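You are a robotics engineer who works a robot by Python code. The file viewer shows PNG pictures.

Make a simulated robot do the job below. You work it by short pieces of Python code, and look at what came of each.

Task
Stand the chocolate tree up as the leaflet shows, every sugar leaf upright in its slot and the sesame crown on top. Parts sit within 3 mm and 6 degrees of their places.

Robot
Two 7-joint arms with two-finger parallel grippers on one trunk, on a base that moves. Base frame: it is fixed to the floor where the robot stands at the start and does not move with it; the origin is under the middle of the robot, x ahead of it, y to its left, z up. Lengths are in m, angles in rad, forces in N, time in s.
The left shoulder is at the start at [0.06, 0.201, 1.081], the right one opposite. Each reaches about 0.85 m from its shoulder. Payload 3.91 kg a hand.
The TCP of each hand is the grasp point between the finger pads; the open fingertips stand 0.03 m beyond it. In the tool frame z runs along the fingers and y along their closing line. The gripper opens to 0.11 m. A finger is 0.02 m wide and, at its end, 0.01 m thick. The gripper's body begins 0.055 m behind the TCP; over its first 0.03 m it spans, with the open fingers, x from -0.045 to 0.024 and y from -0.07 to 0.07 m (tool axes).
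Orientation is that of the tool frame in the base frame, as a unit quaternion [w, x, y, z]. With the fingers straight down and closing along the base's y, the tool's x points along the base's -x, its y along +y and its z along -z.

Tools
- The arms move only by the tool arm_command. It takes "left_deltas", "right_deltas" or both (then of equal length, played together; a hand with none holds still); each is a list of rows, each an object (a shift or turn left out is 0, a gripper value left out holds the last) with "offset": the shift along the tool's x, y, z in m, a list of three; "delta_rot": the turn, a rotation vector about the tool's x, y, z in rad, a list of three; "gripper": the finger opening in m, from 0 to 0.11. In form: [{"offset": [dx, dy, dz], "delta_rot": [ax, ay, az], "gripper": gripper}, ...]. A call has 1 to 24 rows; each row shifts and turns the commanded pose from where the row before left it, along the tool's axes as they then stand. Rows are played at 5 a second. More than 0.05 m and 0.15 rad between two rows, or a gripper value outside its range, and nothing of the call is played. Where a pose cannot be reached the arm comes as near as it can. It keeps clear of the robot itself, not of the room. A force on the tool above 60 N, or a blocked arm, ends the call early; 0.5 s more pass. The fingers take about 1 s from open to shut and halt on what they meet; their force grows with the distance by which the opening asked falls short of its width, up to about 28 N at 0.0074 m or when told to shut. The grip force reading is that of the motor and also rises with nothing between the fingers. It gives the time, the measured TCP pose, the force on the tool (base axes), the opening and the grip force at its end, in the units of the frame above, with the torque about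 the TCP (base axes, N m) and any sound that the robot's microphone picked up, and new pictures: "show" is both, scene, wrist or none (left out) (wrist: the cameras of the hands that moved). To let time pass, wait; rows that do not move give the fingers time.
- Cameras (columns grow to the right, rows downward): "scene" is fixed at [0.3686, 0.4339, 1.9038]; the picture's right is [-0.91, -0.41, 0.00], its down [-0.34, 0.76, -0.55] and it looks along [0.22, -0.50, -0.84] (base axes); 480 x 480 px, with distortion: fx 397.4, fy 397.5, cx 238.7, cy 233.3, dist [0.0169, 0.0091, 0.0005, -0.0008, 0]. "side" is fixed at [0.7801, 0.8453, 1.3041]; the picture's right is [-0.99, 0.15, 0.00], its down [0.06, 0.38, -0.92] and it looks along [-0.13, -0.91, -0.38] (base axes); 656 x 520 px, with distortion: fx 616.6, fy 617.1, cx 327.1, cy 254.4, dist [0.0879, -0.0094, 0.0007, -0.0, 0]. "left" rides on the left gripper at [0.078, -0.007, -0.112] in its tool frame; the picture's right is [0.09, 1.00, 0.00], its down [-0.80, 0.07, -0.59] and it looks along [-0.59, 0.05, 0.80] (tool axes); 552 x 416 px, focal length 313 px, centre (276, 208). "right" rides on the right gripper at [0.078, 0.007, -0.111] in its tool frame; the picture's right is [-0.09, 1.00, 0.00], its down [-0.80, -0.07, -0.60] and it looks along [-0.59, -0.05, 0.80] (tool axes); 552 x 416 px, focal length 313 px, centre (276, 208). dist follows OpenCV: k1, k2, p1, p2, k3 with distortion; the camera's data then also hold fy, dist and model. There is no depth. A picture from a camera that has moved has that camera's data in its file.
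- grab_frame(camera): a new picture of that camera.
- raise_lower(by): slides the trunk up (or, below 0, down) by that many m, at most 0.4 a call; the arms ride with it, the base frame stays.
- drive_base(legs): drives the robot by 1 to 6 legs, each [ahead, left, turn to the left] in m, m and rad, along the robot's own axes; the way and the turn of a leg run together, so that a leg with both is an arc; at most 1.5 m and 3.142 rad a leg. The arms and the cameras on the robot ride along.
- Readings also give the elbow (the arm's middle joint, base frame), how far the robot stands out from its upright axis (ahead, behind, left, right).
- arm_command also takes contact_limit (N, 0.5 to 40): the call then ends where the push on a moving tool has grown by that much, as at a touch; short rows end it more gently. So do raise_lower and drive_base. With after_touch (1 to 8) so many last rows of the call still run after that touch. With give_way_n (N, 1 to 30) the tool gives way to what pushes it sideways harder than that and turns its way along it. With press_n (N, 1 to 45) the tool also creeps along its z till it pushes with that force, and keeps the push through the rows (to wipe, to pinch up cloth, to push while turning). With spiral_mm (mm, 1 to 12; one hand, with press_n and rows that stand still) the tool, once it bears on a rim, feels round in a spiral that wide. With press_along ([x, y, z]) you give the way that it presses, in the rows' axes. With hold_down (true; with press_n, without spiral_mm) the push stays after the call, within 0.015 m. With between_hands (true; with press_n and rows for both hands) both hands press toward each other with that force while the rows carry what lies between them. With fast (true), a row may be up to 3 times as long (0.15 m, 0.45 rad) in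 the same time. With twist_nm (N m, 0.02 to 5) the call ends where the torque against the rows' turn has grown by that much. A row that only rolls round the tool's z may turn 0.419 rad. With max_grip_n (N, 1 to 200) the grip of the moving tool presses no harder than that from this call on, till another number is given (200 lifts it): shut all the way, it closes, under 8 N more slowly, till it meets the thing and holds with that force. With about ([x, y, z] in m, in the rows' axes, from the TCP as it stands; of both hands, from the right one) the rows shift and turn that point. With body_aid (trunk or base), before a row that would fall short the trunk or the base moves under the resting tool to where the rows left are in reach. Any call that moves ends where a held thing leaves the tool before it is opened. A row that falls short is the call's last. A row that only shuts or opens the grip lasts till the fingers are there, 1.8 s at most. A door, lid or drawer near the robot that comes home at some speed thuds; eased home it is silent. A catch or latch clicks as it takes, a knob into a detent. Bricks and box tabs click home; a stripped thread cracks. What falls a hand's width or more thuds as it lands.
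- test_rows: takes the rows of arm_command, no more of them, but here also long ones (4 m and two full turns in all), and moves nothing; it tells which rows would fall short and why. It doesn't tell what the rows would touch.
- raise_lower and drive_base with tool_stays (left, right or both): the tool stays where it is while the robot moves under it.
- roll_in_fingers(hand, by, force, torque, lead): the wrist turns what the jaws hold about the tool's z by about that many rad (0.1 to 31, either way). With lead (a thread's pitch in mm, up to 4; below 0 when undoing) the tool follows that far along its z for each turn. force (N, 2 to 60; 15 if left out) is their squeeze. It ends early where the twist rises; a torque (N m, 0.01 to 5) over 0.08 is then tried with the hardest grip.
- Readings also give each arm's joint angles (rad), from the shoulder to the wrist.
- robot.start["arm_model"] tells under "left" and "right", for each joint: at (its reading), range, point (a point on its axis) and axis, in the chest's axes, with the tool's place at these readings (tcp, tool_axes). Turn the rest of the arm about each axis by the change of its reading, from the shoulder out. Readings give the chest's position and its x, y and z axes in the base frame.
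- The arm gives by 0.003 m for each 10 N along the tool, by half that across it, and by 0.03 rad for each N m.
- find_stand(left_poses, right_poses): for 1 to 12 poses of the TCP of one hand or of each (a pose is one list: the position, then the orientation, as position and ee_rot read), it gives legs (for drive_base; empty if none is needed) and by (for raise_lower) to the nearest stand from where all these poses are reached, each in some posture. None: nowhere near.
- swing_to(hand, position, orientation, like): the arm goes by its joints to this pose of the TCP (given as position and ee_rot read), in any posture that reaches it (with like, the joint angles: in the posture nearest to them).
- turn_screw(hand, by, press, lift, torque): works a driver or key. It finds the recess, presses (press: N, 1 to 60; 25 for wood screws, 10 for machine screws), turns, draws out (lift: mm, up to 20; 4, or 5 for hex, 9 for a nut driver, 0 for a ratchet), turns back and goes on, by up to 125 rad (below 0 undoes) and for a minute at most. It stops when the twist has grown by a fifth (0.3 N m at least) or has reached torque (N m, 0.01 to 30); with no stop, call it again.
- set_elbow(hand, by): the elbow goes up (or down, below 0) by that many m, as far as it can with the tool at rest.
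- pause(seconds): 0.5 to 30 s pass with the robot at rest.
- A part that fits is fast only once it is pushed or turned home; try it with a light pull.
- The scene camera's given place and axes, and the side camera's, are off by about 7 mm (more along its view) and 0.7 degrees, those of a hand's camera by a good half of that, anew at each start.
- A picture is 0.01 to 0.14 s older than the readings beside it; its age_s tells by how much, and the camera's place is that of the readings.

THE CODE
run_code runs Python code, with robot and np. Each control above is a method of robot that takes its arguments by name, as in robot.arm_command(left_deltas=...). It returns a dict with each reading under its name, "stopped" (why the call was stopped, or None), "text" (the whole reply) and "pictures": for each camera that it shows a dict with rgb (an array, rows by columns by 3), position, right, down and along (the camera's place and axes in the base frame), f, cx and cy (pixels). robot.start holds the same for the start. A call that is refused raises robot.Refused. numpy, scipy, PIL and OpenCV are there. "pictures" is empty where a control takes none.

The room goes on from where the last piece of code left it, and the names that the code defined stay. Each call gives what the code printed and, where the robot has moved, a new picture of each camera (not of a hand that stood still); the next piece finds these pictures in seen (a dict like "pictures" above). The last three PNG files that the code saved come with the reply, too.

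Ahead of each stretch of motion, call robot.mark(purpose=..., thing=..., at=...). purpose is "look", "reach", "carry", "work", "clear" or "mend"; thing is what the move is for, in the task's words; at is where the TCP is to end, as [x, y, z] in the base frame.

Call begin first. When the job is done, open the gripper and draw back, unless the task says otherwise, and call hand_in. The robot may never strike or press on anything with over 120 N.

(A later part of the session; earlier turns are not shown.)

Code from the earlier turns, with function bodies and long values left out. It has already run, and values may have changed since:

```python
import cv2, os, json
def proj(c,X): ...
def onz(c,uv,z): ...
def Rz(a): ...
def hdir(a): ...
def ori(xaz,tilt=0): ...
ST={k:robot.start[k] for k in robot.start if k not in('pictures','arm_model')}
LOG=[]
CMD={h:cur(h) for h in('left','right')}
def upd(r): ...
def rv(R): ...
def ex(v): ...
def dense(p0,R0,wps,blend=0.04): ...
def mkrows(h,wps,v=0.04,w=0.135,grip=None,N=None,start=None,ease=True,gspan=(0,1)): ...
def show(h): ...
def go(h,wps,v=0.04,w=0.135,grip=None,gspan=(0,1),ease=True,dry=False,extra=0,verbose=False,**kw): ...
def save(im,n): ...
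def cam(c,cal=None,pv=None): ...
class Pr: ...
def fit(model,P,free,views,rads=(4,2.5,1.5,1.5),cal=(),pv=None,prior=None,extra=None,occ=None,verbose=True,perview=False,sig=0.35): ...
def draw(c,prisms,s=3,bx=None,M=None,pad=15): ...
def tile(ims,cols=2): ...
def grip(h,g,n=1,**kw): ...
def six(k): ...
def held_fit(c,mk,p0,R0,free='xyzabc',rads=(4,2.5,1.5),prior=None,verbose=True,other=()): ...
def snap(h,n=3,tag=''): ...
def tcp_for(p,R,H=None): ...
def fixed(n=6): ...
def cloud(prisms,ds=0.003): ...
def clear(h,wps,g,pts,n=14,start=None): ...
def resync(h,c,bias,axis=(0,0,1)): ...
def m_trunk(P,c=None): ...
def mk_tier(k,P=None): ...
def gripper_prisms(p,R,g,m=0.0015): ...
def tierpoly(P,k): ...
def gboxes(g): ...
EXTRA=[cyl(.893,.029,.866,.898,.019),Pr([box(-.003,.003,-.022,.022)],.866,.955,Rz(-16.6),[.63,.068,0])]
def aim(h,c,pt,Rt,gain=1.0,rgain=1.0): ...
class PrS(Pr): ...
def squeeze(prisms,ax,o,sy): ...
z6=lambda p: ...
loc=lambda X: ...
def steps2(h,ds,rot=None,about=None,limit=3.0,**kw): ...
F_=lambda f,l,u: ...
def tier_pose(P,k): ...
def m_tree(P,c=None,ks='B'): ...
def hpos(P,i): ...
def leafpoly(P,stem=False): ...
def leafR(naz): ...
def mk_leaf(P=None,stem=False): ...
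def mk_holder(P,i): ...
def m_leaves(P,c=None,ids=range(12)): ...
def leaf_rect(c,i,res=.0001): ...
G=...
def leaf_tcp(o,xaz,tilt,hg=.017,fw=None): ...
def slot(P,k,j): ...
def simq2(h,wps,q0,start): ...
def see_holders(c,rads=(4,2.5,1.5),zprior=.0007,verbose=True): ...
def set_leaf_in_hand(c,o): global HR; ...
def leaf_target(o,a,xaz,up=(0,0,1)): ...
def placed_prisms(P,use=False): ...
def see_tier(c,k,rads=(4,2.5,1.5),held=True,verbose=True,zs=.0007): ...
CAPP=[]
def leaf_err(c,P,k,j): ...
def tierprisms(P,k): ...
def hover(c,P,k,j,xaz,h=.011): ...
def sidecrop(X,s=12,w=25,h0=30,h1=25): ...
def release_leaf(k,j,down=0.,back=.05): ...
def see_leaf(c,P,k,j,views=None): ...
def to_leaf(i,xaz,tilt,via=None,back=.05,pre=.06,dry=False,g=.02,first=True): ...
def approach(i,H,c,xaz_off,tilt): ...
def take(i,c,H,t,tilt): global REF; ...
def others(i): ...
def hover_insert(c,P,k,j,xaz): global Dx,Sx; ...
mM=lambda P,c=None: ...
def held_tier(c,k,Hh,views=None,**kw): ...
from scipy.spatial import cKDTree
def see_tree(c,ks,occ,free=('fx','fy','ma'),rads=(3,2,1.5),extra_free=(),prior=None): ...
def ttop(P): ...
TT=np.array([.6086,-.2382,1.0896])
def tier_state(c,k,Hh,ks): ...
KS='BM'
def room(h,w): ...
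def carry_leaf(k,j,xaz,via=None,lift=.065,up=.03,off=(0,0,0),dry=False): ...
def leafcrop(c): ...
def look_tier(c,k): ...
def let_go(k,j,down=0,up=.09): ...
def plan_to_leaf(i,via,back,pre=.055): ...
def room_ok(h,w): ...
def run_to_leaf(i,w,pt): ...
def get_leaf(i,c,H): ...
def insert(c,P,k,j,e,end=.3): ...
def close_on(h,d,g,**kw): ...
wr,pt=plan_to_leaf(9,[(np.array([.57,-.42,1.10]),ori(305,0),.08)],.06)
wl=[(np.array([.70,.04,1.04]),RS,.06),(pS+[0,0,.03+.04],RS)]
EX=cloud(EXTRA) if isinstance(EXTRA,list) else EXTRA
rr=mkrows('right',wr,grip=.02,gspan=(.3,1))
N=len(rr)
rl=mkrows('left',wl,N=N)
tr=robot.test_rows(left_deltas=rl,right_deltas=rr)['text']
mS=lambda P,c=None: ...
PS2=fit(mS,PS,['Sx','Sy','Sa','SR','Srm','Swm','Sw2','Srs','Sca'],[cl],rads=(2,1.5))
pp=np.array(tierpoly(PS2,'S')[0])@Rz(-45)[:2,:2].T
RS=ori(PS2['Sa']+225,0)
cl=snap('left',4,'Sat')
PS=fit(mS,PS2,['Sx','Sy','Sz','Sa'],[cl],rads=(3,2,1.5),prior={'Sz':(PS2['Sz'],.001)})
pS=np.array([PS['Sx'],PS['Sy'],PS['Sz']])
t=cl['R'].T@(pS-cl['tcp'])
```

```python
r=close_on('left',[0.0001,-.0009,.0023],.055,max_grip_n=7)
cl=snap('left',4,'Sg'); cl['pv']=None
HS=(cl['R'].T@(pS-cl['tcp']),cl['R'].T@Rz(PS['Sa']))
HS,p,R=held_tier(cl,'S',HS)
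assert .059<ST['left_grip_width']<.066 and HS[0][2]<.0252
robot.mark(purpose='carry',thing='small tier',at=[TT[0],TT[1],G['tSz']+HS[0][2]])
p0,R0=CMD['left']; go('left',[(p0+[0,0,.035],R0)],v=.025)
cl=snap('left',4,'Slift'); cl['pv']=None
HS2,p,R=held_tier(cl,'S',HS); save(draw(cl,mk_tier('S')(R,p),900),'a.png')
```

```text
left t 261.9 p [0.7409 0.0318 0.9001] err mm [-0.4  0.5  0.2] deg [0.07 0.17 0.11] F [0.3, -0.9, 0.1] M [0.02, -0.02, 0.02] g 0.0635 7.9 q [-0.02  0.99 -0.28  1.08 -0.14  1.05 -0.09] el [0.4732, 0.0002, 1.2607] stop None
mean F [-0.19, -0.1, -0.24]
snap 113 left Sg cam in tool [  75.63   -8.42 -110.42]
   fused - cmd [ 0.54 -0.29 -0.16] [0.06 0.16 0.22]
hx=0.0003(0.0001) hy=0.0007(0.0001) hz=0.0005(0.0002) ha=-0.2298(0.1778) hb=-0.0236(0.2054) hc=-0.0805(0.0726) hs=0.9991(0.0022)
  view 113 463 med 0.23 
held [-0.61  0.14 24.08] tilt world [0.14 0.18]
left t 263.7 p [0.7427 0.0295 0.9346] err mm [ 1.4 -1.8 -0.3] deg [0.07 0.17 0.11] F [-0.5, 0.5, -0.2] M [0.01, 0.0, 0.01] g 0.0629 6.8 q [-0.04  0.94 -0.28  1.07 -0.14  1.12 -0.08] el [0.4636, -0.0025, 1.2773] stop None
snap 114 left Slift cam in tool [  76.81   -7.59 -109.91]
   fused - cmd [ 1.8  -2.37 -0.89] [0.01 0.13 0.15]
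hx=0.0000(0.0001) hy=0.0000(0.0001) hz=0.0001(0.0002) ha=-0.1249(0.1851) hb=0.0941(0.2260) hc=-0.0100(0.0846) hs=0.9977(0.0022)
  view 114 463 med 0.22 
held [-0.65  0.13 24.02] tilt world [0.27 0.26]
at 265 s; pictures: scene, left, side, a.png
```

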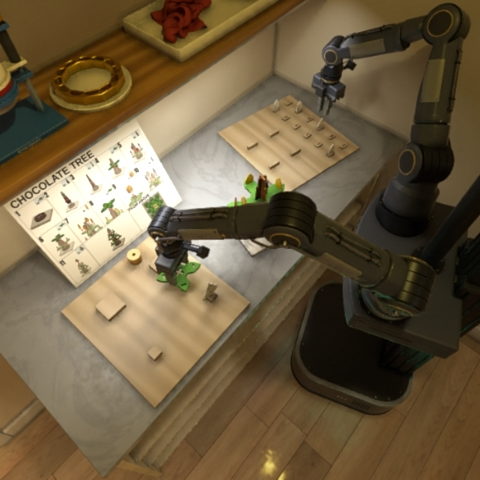

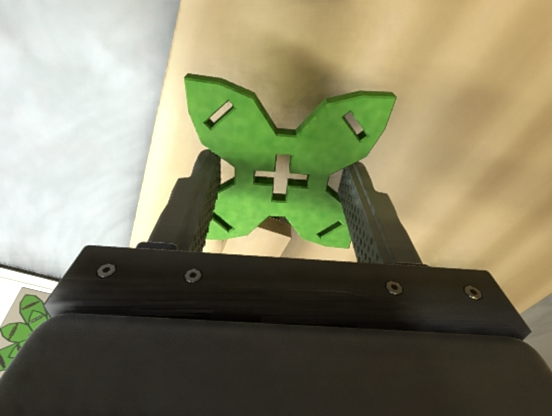

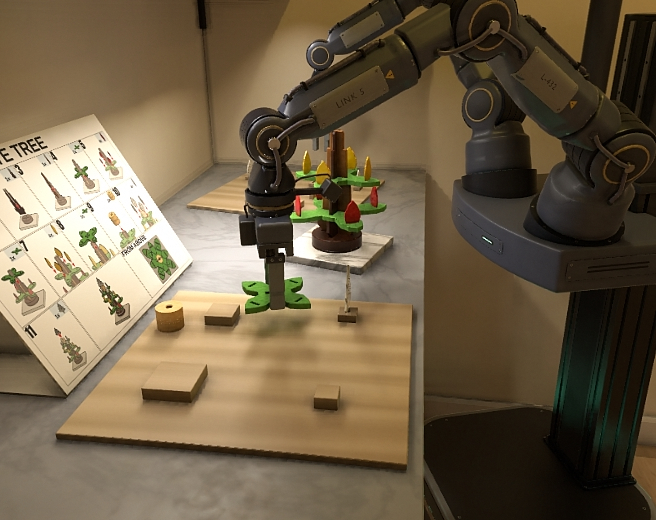

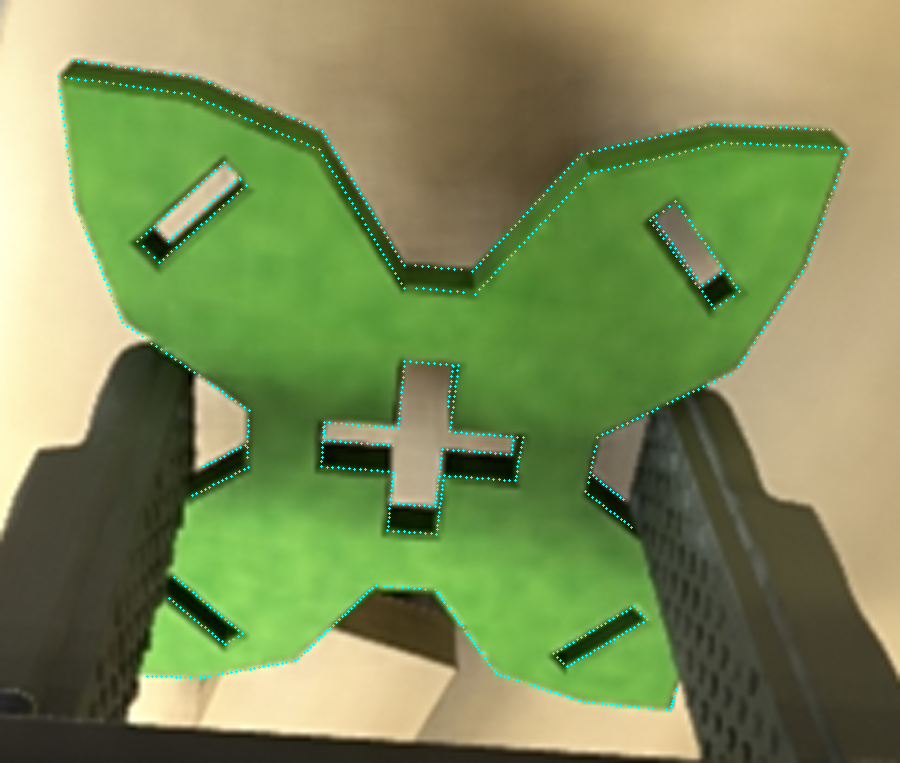

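```python
HS=HS2; p0,R0=CMD['left']; Rv=ori(236.7,0)
pre=np.r_[TT[:2],1.144]+hdir(56.7)*.034
w=[(np.array([.715,-.02,1.09]),ori(198,0),.08),(np.array([.665,-.14,1.148]),ori(226,0),.05),(pre,Rv)]
obs=cloud(m_tree(G,ks=KS)+placed_prisms(G)+EXTRA)
tp=cloud(mk_tier('S')(HS[1],HS[0]))[::5]; T=cKDTree(obs)
cle=np.round([T.query(p+tp@R.T)[0].min()*1e3 for p,R,_ in dense(p0,R0,w)[::10]]); print('tier clearance',cle)
seat=tcp_for(np.r_[TT[:2],G['tSz']],Rz(11.75),HS); print(np.round(np.degrees(rv(seat[1]@Rv.T)),2))
clear('left',w+[(np.r_[TT[:2],1.13],Rv),seat],.07,obs); room('left',w)
print(simq2('left',w+[seat],ST['left_joint angles'],CMD['left'])[1]); go('left',w,dry=True)
assert cle.min()>18
go('left',w,v=.035)
cl=snap('left',4,'Spre2'); cl['pv']=None; Sx,Dx=fixed()
HS2,p,R=held_tier(cl,'S',HS)
occ=mk_tier('S')(R,p)
for o_ in occ: o_.use=False
PT,mod=see_tree(cl,'M',occ); print(np.round(ttop(PT),4))
PT2,_=see_tree(cl,'M',occ,extra_free=('Ta','Tb','Tc'),prior={'Ta':(G['Ta'],.5),'Tb':(G['Tb'],.5),'Tc':(0,1)}); print(np.round(ttop(PT2),4))
save(draw(cl,mod(PT2)+occ,6,bx=(200,0,360,140)),'a.png')
```

```text
tier clearance [71. 60. 54. 58. 70. 88. 98. 93. 82. 71. 63. 62. 59. 51. 42. 34. 30. 25. 23.]
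[0.24 0.21 0.14]
clear mm [ 83  83  83  89 103 114 101  88  79  75  54  35  23  16] worst box 7
room: wall 0.572 shelf 0.106
end [-0.84  0.67 -0.44  1.42 -0.05  1.27  1.41] margin 0.54 elbow t -0.02..0.13 z 1.28 err 0.0001
12 rows
every row is in reach
left t 269.9 p [ 0.6285 -0.2122  1.1413] err mm [ 1.2 -2.4 -2.7] deg [-0.16  0.05 -0.08] F [0.8, 0.5, -1.3] M [-0.01, -0.03, -0.04] g 0.0629 6.6 q [-0.8   0.63 -0.48  1.27 -0.04  1.43  1.32] el [0.3316, -0.1066, 1.39] stop None
snap 115 left Spre2 cam in tool [  77.72   -6.91 -111.18]
   fused - cmd [ 1.22 -2.61 -2.76] [-0.2   0.06 -0.03]
hx=0.0000(0.0001) hy=0.0000(0.0001) hz=-0.0001(0.0002) ha=0.1618(0.1940) hb=0.1085(0.2389) hc=0.0561(0.0887) hs=0.9981(0.0022)
  view 115 453 med 0.25 
held [-0.67  0.14 24.13] tilt world [-0.01  0.3 ]
fx=0.6094(0.0001) fy=-0.2394(0.0001) ma=-33.1210(0.0913)
  view 115 347 med 0.58 
[ 0.6089 -0.2399  1.0896]
fx=0.6093(0.0001) fy=-0.2395(0.0001) ma=-33.1256(0.0923) Ta=-0.2644(0.0407) Tb=-0.1504(0.0407) Tc=0.3983(0.4418)
  view 115 341 med 0.5 
[ 0.6092 -0.2383  1.0896]
at 273 s; pictures: scene, left, side, a.png
```

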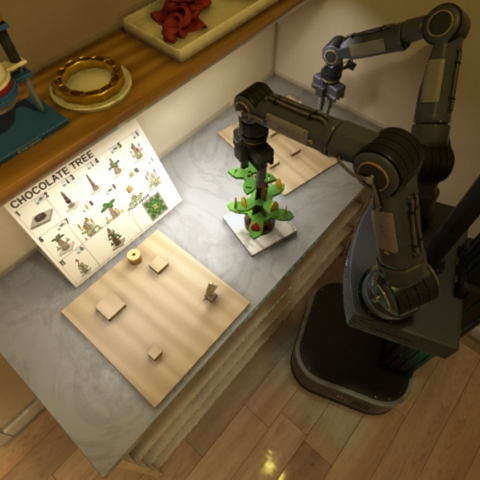

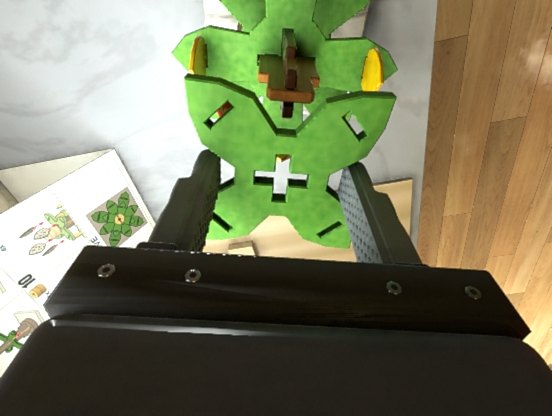

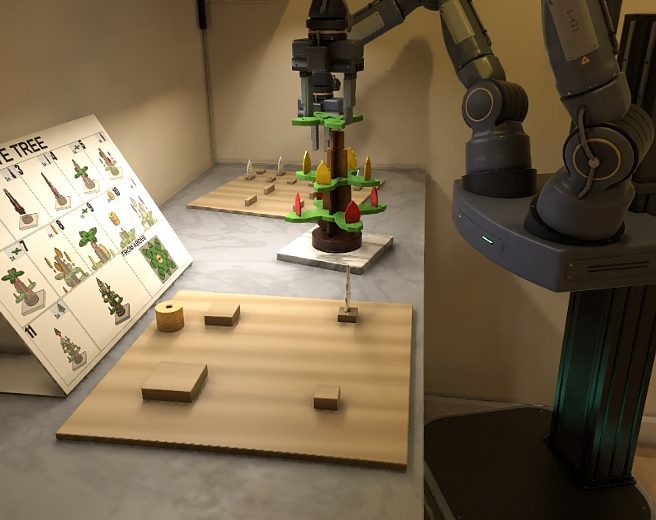

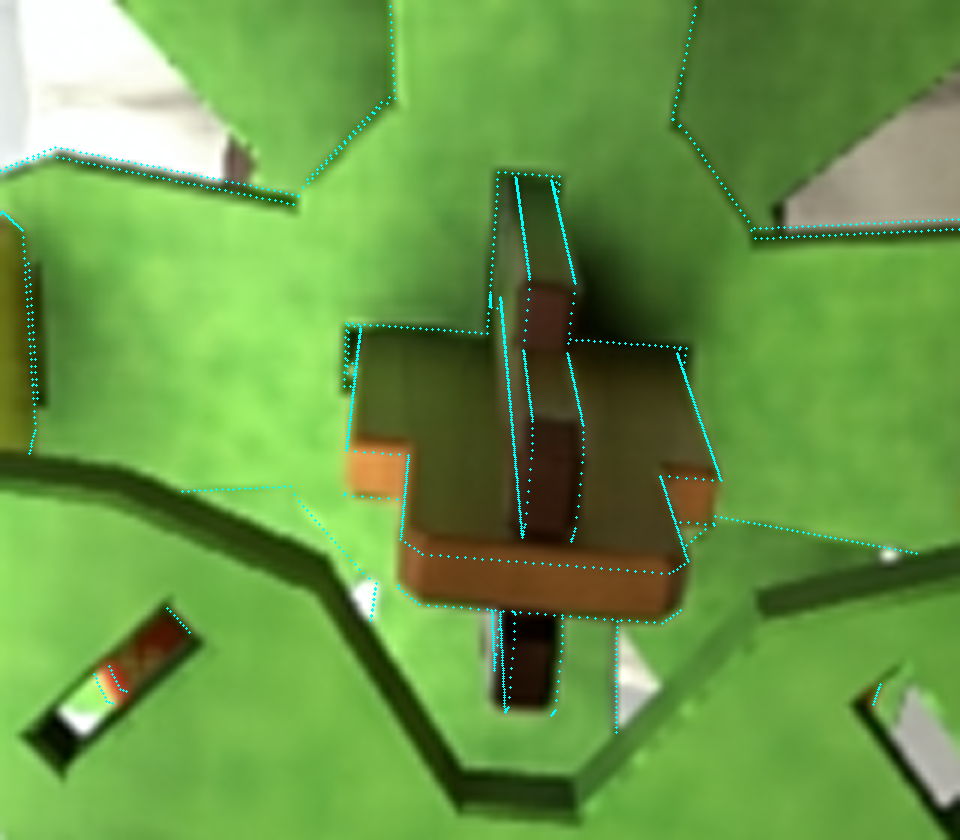

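```python
cc=cam(cl); print(np.round(onz(cc,np.array([[290.0,96.0]]),1.0896),4), proj(cc,ttop(PT2)),proj(cc,ttop(PT)),proj(cc,TT))
Dx['pv']=None
oc=mk_tier('S')(R,p)+gripper_prisms(cl['tcp'],cl['R'],.063)+tierprisms(G,'M')+placed_prisms(G)
PS_=fit(lambda P,c_:m_tree(P,ks='B')[:2],G,['fx','Ta'],[Dx],rads=(2.5,1.5),occ=lambda c_:oc,prior={'Ta':(.1,.5)}); print(np.round(ttop(PS_),4))
ps,Rs=held_fit([Dx],mk_tier('S'),p,R,free='xyz',rads=(2.5,1.5),other=gripper_prisms(cl['tcp'],cl['R'],.063),prior={'x':(0,.001),'y':(0,.001)}); print(np.round((ps-p)*1e3,2))
save(cv2.resize(cl['rgb'][55:130,255:325],None,fx=12,fy=12,interpolation=cv2.INTER_CUBIC),'a.png')
```

```text
[[ 0.6089 -0.2391  1.0896]] [[290.1894  97.7359]] [[289.3335  94.7725]] [[291.2916  97.3468]]
fx=0.6086(0.0005) Ta=-0.0425(0.3832)
  view side 119 med 0.24 
[ 0.6085 -0.238   1.0896]
hx=-0.0002(0.0007) hy=0.0001(0.0010) hz=-0.0003(0.0003)
  view side 65 med 0.43 
[-0.2   0.06 -0.27]
at 273 s; pictures: a.png
```

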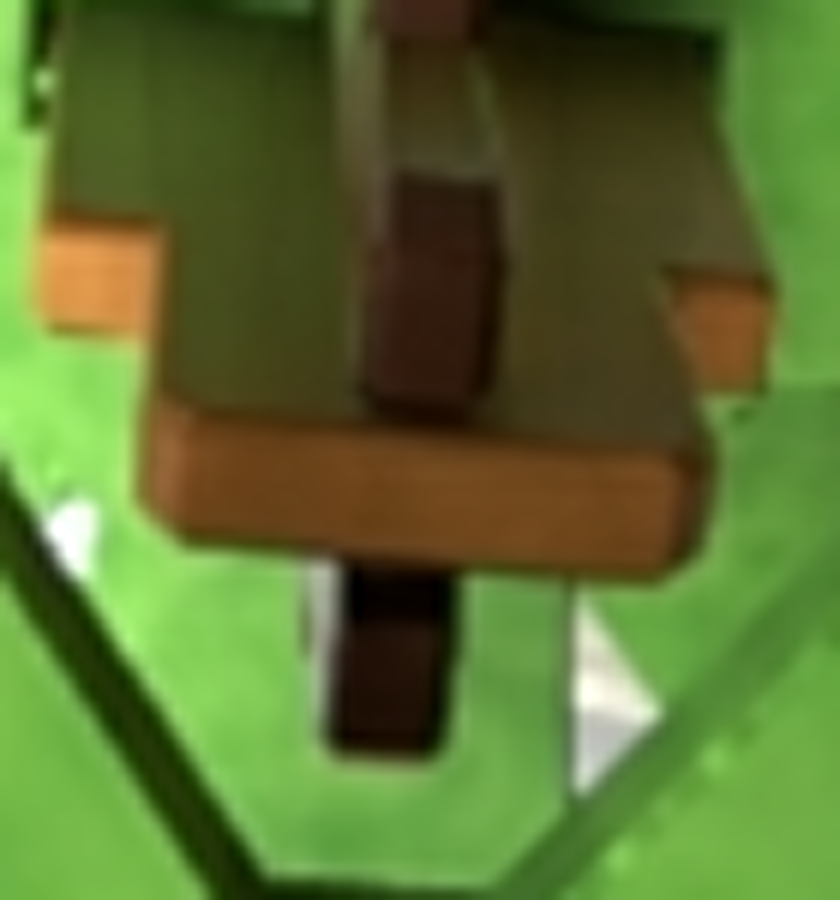

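```python
TTs=onz(cc,np.array([[289.4,95.7]]),1.0896)[0]; print(np.round(TTs,4))
HS=((HS[0]+HS2[0])/2,HS[1]@ex(rv(HS[1].T@HS2[1])*.5))
tg=aim('left',cl,*tcp_for(TTs+[0,0,.0124],Rz(-33.2+45),HS)); print(np.round(np.degrees(rv(tg[1]@CMD['left'][1].T)),2))
go('left',[(tg[0]+[0,0,.011],tg[1],.011),tg],v=.016)
cl=snap('left',4,'Sh'); cl['pv']=None; Sx,Dx=fixed(); Dx['pv']=None
p,R,PT2_,prs,ps,Rs=tier_state(cl,'S',HS,'M'); print('vs TTs',np.round((p-TTs)*1e3,2),'tree shift',np.round((ttop(PT2_)-ttop(PT))*1e3,2))
save(draw(cl,prs,4,bx=(160,30,400,260)),'a.png'); save(sidecrop(TT,10,55,30,30),'b.png')
```

```text
[ 0.6091 -0.2394  1.0896]
[0.37 0.08 0.19]
left t 276.5 p [ 0.6087 -0.2381  1.1292] err mm [ 1.  -0.6  0.4] deg [-0.08  0.34 -0.27] F [0.1, 0.7, -1.3] M [0.01, -0.02, -0.01] g 0.0628 6.9 q [-0.87  0.64 -0.47  1.34 -0.04  1.39  1.4 ] el [0.3258, -0.118, 1.3931] stop None
snap 116 left Sh cam in tool [  77.32   -9.39 -109.91]
   fused - cmd [ 2.3  -1.24 -0.26] [-0.07  0.29 -0.25]
held [-0.73 -0.1  23.65] tilt world [1.22 0.38]
fx=0.6102(0.0001) fy=-0.2378(0.0001) ma=-33.6757(0.1031)
  view 116 312 med 0.47 
tier - trunk top (hand cam) mm [ 0.54  0.19 15.35] yaw 0.82  vs TT [ 1.71  0.13 15.34]
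side cam: tier - TT [ 1.49  0.17 14.51]
vs TTs [ 1.22  1.35 15.34] tree shift [0.86 1.6  0.  ]
at 280 s; pictures: scene, left, side, a.png, b.png
```

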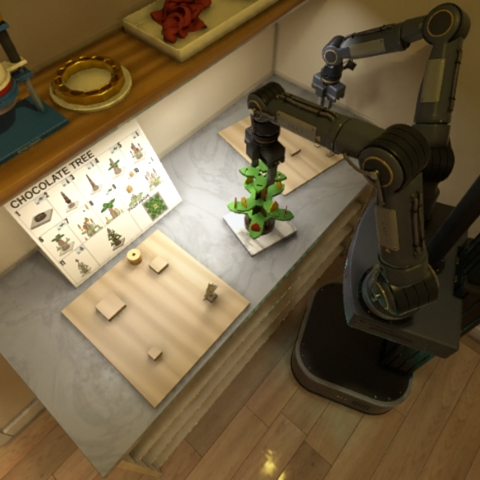

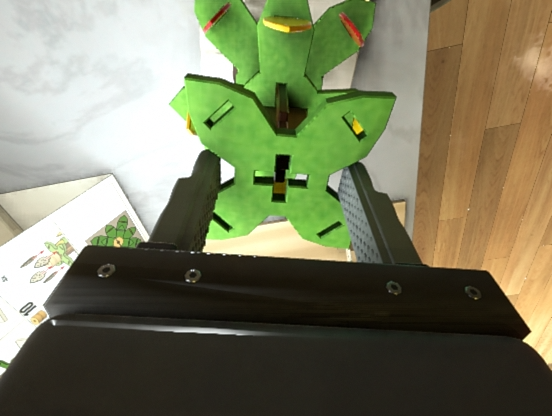

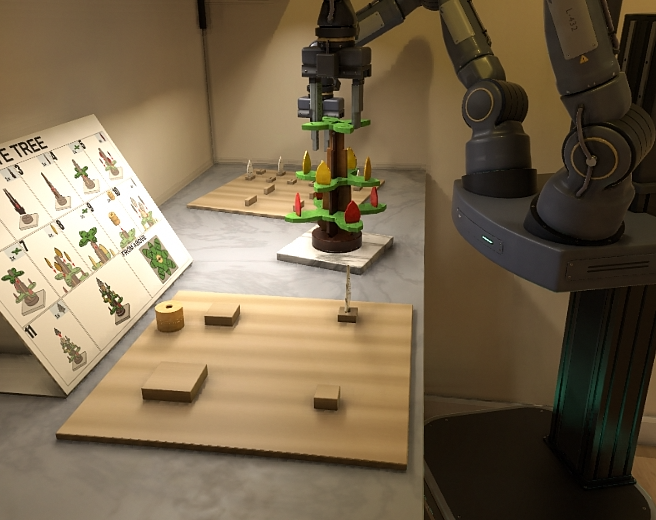

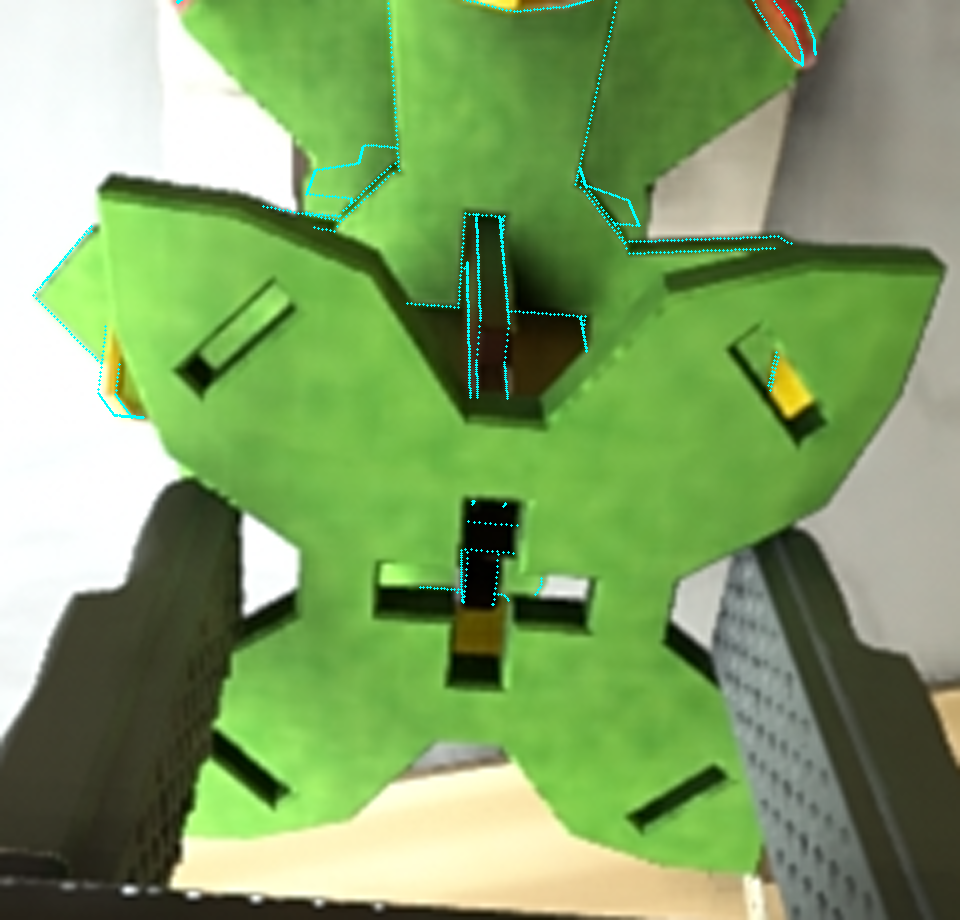

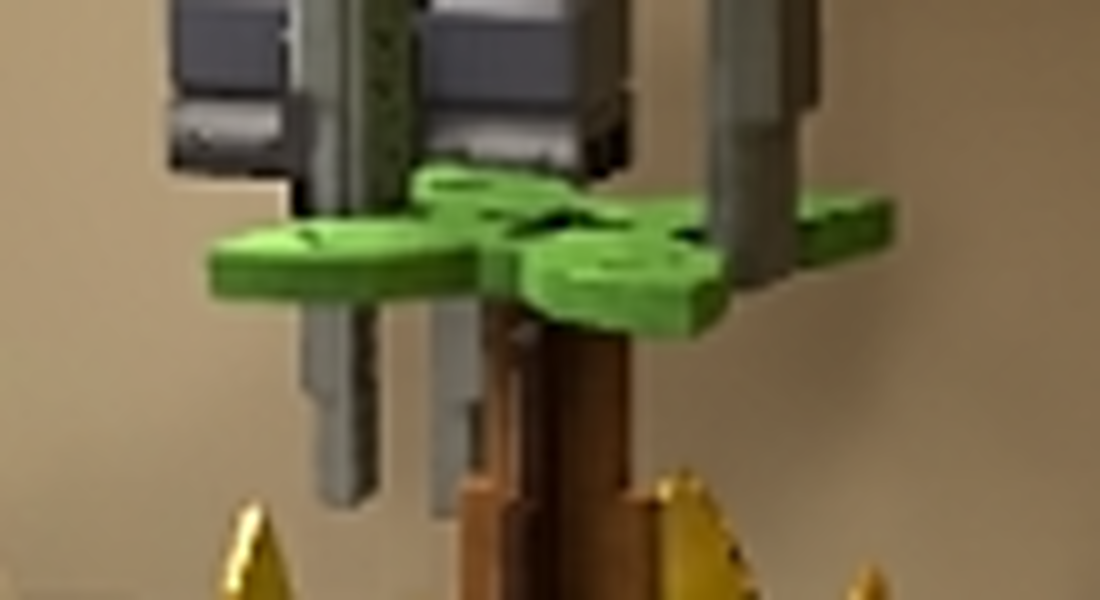

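```python
def shiftp(prs,d): return [Pr(p.rings,p.z0,p.z1,p.R,p.t+d,p.use,p.skip,p.caps,p.vert) for p in prs]
def see_tree2(c,ks,occ,zs=.001,verbose=True):
    c['pv']=None; base=m_tree(G,ks=ks)[:2]+sum([tierprisms(G,k) for k in ks],[])+placed_prisms(G,True)+CAPP
    P=fit(lambda P,c_:shiftp(base,np.array([P['x'],P['y'],P['z']])),dict(x=0.,y=0.,z=0.),['x','y','z'],[c],rads=(3,2,1.5),occ=lambda c_:occ,prior={'z':(0,zs)},verbose=verbose)
    return np.array([P['x'],P['y'],P['z']])
for c_ in (LOG[115],LOG[116]):
    p_=c_['tcp']+c_['R']@HS[0]; R_=c_['R']@HS[1]; occ=mk_tier('S')(R_,p_)
    for o_ in occ: o_.use=False
    d=see_tree2(c_,'BM',occ); print(np.round(d*1e3,2))
    if c_['id']==115:
        top115=onz(cam(c_),np.array([[289.4,95.7]]),1.0896+d[2])[0]-d; print('top in tree frame',np.round(top115,4))
    else: print('tier - top',np.round((p_-(top115+d))*1e3,2))
oc=gripper_prisms(cl['tcp'],cl['R'],.063)
P_=fit(lambda P,c_:mk_tier('S')(R_,p_+hdir(171)*P['u']+[0,0,P['z']]),dict(u=0.,z=0.),['u','z'],[Dx],rads=(2.5,1.5,1.5),occ=lambda c_:oc)
oc2=oc+occ+tierprisms(G,'M')+placed_prisms(G)+tierprisms(G,'B')
Q_=fit(lambda P,c_:shiftp(m_trunk(G)[:2],hdir(171)*P['u']+np.array([0,0,P['z']])),dict(u=0.,z=0.),['u','z'],[Dx],rads=(2.5,1.5,1.5),occ=lambda c_:oc2)
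print('side: tier-trunk along -171',-((p_-ttop(G))@hdir(171)+P_['u']-Q_['u'])*1e3)
```

```text
x=0.0005(0.0001) y=-0.0011(0.0001) z=0.0002(0.0003)
  view 115 396 med 0.55 
[ 0.46 -1.07  0.18]
top in tree frame [ 0.6086 -0.2384  1.0896]
x=0.0011(0.0001) y=0.0006(0.0001) z=-0.0006(0.0003)
  view 116 406 med 0.57 
[ 1.09  0.62 -0.59]
tier - top [ 0.38 -0.21 15.5 ]
u=0.0005(0.0010) z=-0.0007(0.0003)
  view side 59 med 0.38 
u=-0.0000(0.0002) z=0.0020(0.0010)
  view side 107 med 0.22 
side: tier-trunk along -171 1.0377194274734398
at 280 s; pictures: none, as the robot has not moved
```

```python
bias=cl['tcp']-cl['cmd'][0]
r=steps2('left',[[-.3,.05,-1.5],[-.25,.05,-1.5]]+[[0,0,-1.6]]*5+[[0,0,-2.8]]*4,limit=2.5)
cl=snap('left',4,'Si'); cl['pv']=None; Sx,Dx=fixed(); Dx['pv']=None
if r['stopped']: resync('left',cl,bias)
Hn,p,R=held_tier(cl,'S',HS,verbose=False); print(np.round((p-TT)*1e3,2))
save(cv2.resize(cl['rgb'][30:260,160:400],None,fx=4,fy=4,interpolation=cv2.INTER_CUBIC),'a.png'); save(sidecrop(TT,10,55,30,30),'b.png')
```

```text
left t 284.6 p [ 0.6067 -0.2388  1.1056] err mm [-0.4 -1.4 -1. ] deg [-0.08  0.34 -0.27] F [0.0, 0.8, -0.3] M [-0.02, 0.01, 0.0] g 0.0628 6.2 q [-0.86  0.64 -0.47  1.4  -0.04  1.32  1.4 ] el [0.3294, -0.1183, 1.3899] stop None
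snap 117 left Si cam in tool [  76.6    -7.95 -110.  ]
   fused - cmd [ 0.38 -1.3  -1.6 ] [-0.06  0.31 -0.22]
held [-0.7   0.04 23.98] tilt world [ 0.18 -0.06]
[-0.91  0.23 -8.55]
at 288 s; pictures: scene, left, side, a.png, b.png
```

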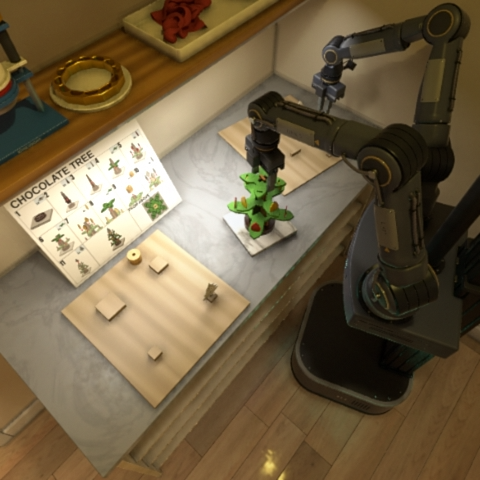

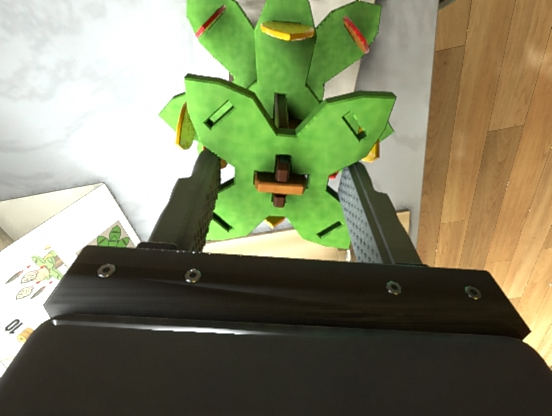

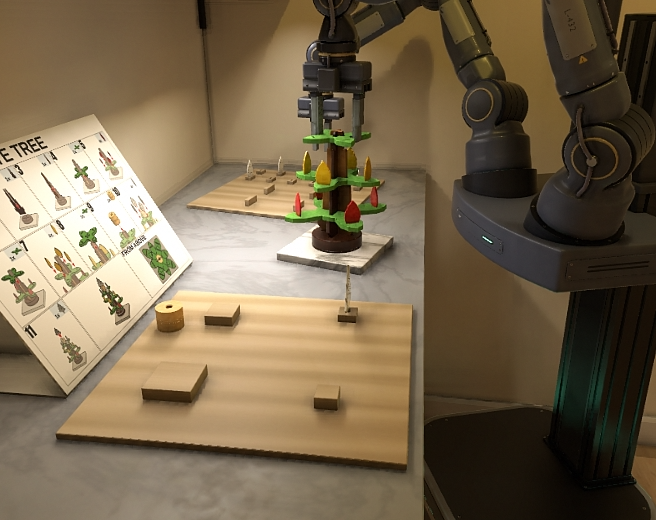

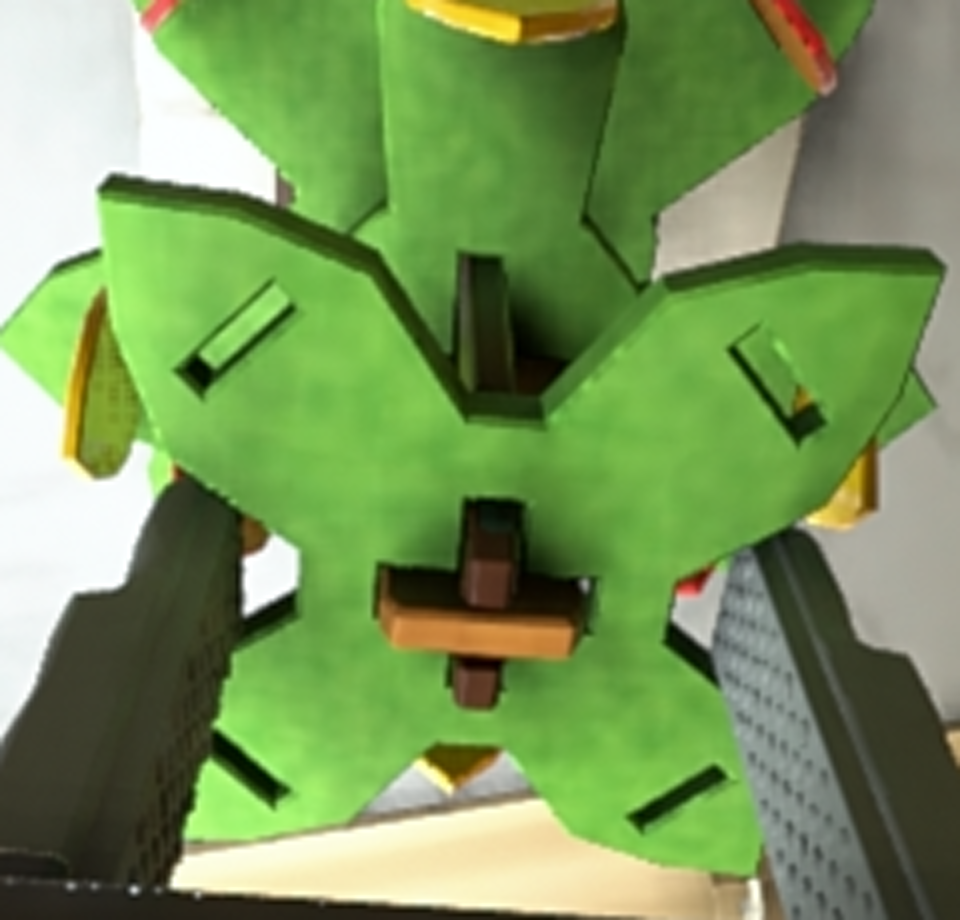

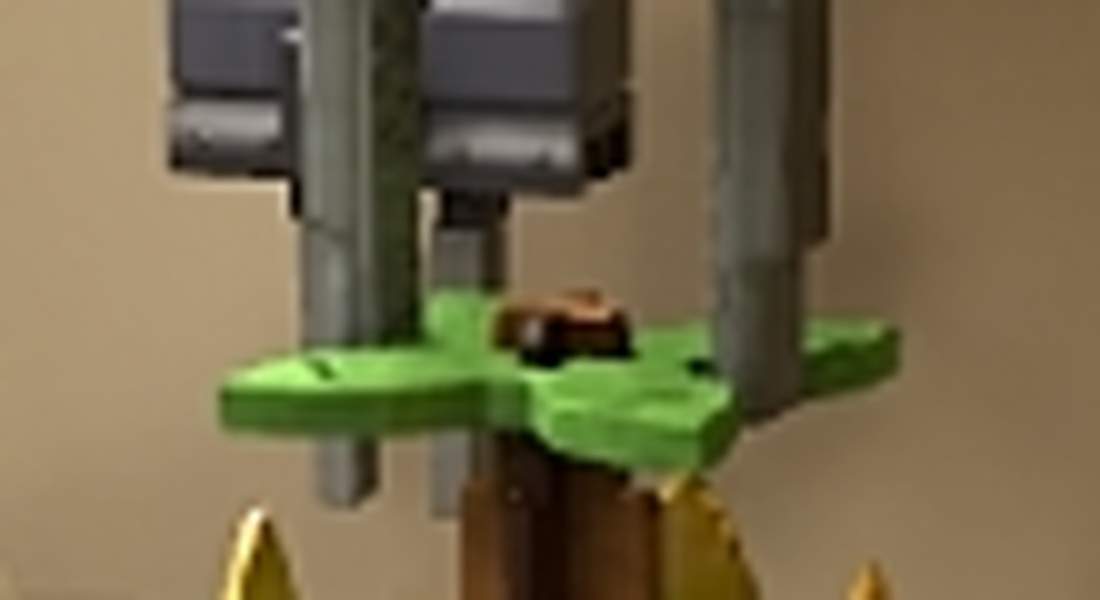

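```python
bias=cl['tcp']-cl['cmd'][0]
r=steps2('left',[[.5,0,-3],[.5,0,-3.5],[0,0,-3.5],[0,0,-2.5]]+[[0,0,-1.0]]*5,limit=2.0)
cl=snap('left',4,'Sd'); cl['pv']=None; Sx,Dx=fixed(); Dx['pv']=None
if r['stopped']: resync('left',cl,bias)
Hn,p,R=held_tier(cl,'S',HS,verbose=False); print(np.round(p,4),G['tSz'])
save(sidecrop(TT,10,55,15,60),'b.png')
```

```text
left t 292.0 p [ 0.6084 -0.2384  1.0898] err mm [ 0.3 -1.   0.7] deg [-0.18  0.28 -0.27] F [1.0, 0.0, 0.4] M [-0.03, -0.03, 0.0] g 0.0628 6.8 q [-0.85  0.66 -0.47  1.42 -0.04  1.27  1.39] el [0.3319, -0.1227, 1.3885] stop stopped in row 8 (left hand): the force on the tool changed by as much as was asked; the commanded pose now lies on the row's line, as far along as the tool got
stopped in row 8 (left hand): the force on the tool changed by as much as was asked; the commanded pose now lies on the row's line, as far along as the tool got
snap 118 left Sd cam in tool [  77.95   -7.88 -111.51]
   fused - cmd [ 0.68 -1.36  0.91] [-0.12  0.24 -0.2 ]
held [-0.72  0.01 24.05] tilt world [0.3  0.02]
[ 0.6091 -0.2381  1.066 ] 1.0648783537897843
at 295 s; pictures: scene, left, side, b.png
```

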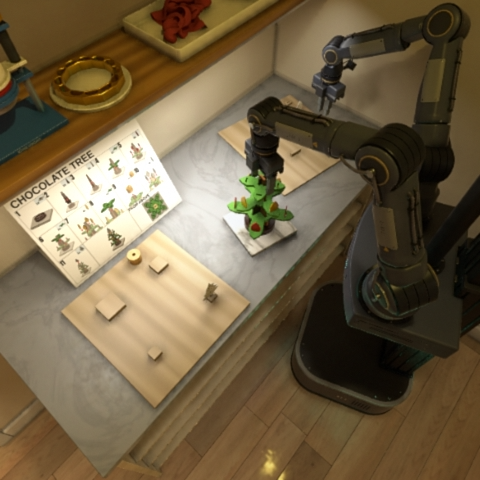

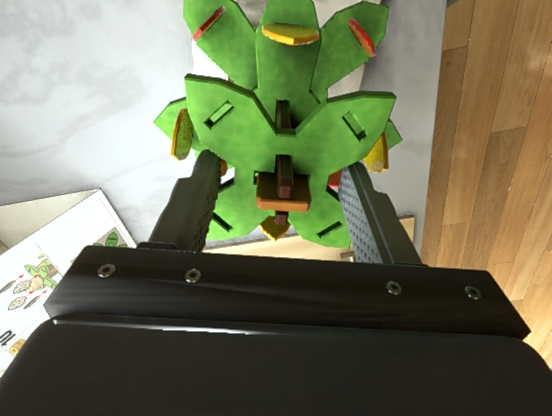

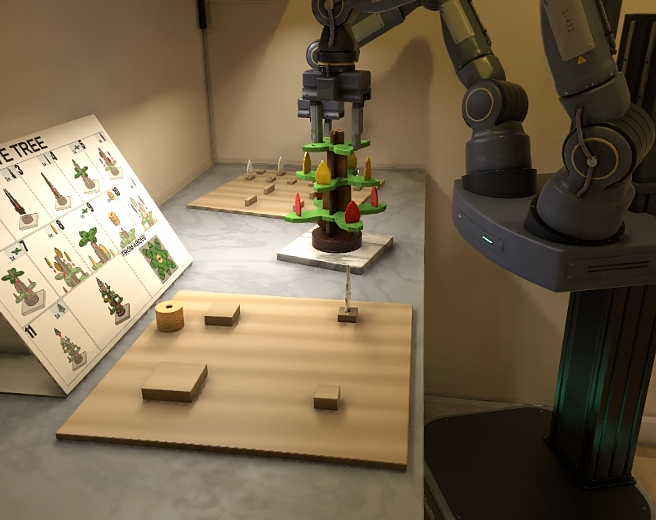

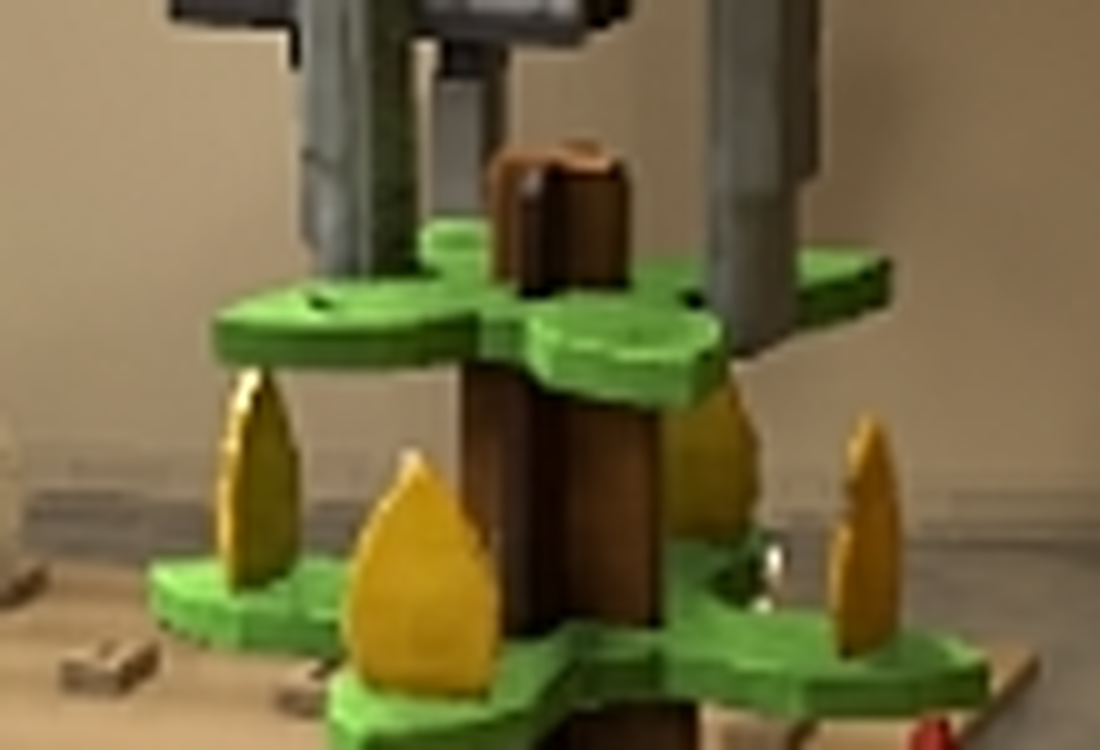

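```python
robot.mark(purpose='clear',thing='small tier',at=(CMD['left'][0]+[0,0,.05]).tolist())
r=grip('left',.07,2)
cl=snap('left',4,'So'); cl['pv']=None; Sx,Dx=fixed(); Dx['pv']=None
occ=m_trunk(G)[:2]
for o_ in occ: o_.use=False
PS=fit(lambda P,c_:tierprisms(P,'S'),G,six('tS'),[cl],rads=(4,3,2,1.5),occ=lambda c_:occ)
for s_ in 'xyzc': G['tS'+s_]=PS['tS'+s_]
KS='BMS'
print([(c['id'],c['hand'],c['tag']) for c in LOG[:42]])
capc=np.array([.893,.029,.885])
ims=[]
for c_ in LOG:
    if c_['hand'] in('left','right'):
        cc=cam(c_); X=capc-cc['position']
        if X@cc['along']<.05: continue
        uv=proj(cc,capc)[0]
        if 10<uv[0]<542 and 10<uv[1]<255: print(c_['id'],c_['hand'],c_['tag'],np.round(uv),round(np.linalg.norm(X),3))
save(sidecrop(capc,14,28,26,26),'a.png')
save(cv2.resize(Dx['rgb'][110:400,0:200],None,fx=4,fy=4,interpolation=cv2.INTER_CUBIC),'b.png')
```

```text
left t 296.8 p [ 0.6086 -0.238   1.0896] err mm [ 0.5 -0.6 -2. ] deg [-0.08  0.34 -0.27] F [-0.1, -0.1, -0.2] M [0.0, -0.02, 0.02] g 0.0703 0.1 q [-0.85  0.66 -0.47  1.42 -0.04  1.28  1.39] el [0.3361, -0.1218, 1.3898] stop None
snap 119 left So cam in tool [  77.9    -7.96 -111.5 ]
   fused - cmd [ 0.91 -0.99 -1.84] [-0.04  0.3  -0.2 ]
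tSx=-0.0002(0.0000) tSy=0.0010(0.0001) tSz=1.0657(0.0001) tSa=-0.0886(0.1360) tSb=-0.1076(0.2072) tSc=-0.0332(0.0787)
  view 119 448 med 0.26 
[(0, 'left', 'start'), (1, 'right', 'start'), (2, 'left', 'pre'), (3, 'right', 'pre'), (4, 'left', 'B0'), (5, 'right', 'B0'), (6, 'right', 'd1'), (7, 'right', 'd2'), (8, 'right', 'd3'), (9, 'right', 'd4'), (10, 'left', 'L1'), (11, 'right', 'd5'), (12, 'right', 'd6'), (13, 'right', 'd7'), (14, 'right', 'd8'), (15, 'right', 'l1'), (16, 'right', 'l2'), (17, 'right', 'l3'), (18, 'right', 'l4'), (19, 'right', 'l5'), (20, 'right', 'l6'), (21, 'right', 'l7'), (22, 'right', 'l8'), (23, 'left', 'L2'), (24, 'right', 'r0'), (25, 'left', 'L3'), (26, 'right', 'r1'), (27, 'left', 'B1'), (28, 'left', 'B2'), (29, 'left', 'B3'), (30, 'left', 'B4'), (31, 'left', 'B5'), (32, 'left', 'B6'), (33, 'left', 'B7'), (34, 'left', 'B8'), (35, 'left', 'B9'), (36, 'left', 'B10'), (37, 'left', 'B11'), (38, 'left', 'B12'), (39, 'left', 'B13'), (40, 'left', 'B14'), (41, 'left', 'M0')]
18 right l4 [326.  77.] 0.639
19 right l5 [326.  63.] 0.614
29 left B3 [524. 206.] 0.233
31 left B5 [461. 146.] 0.288
32 left B6 [526. 103.] 0.242
33 left B7 [524. 105.] 0.244
34 left B8 [500. 123.] 0.259
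at 297 s; pictures: scene, left, side, a.png, b.png
```

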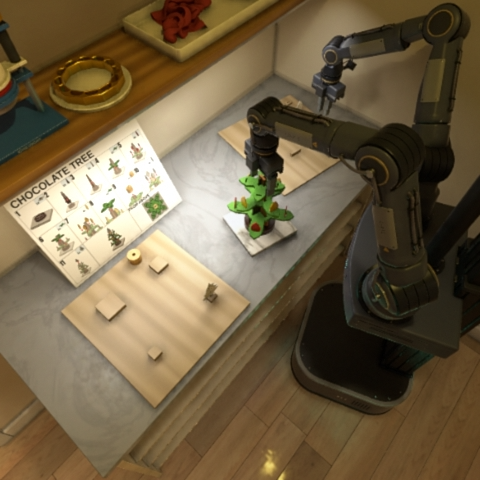

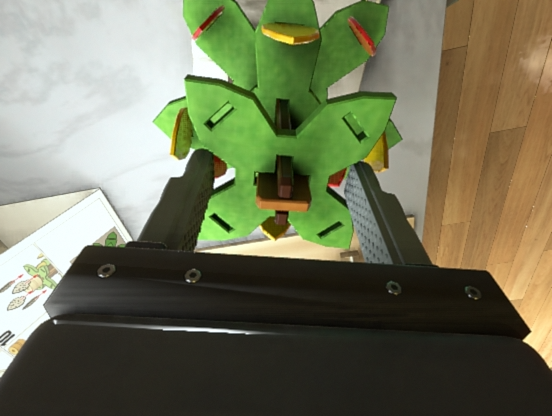

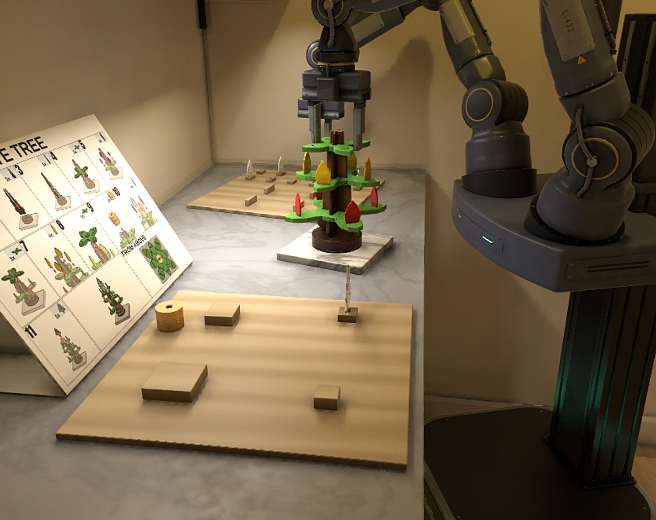

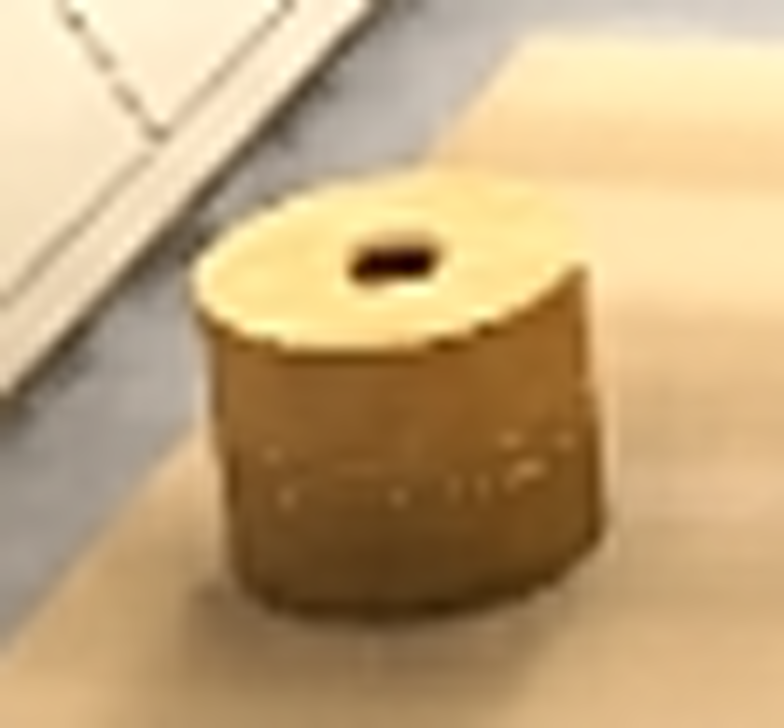

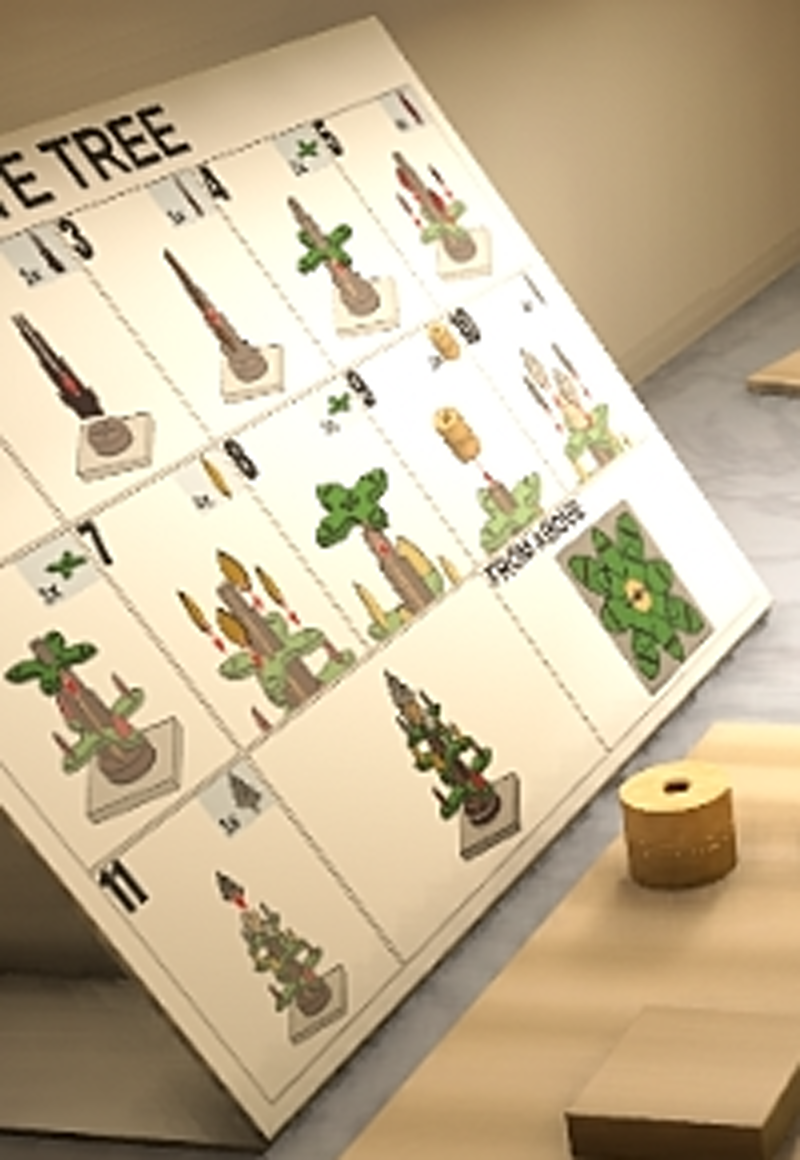

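```python
ims=[]
for i in (29,31,32,33,34):
    c_=LOG[i]; uv=proj(cam(c_),capc)[0].astype(int); im=np.pad(c_['rgb'],((60,60),(60,60),(0,0)))
    ims.append(cv2.resize(im[uv[1]+10:uv[1]+110,uv[0]+10:uv[0]+110],None,fx=4,fy=4,interpolation=cv2.INTER_CUBIC))
save(tile(ims,3),'a.png')
save(tile([cv2.resize(LOG[i]['rgb'],None,fx=1,fy=1) for i in (4,23,25,41,27,36)],2),'b.png')
```

```text
at 297 s; pictures: a.png, b.png
```

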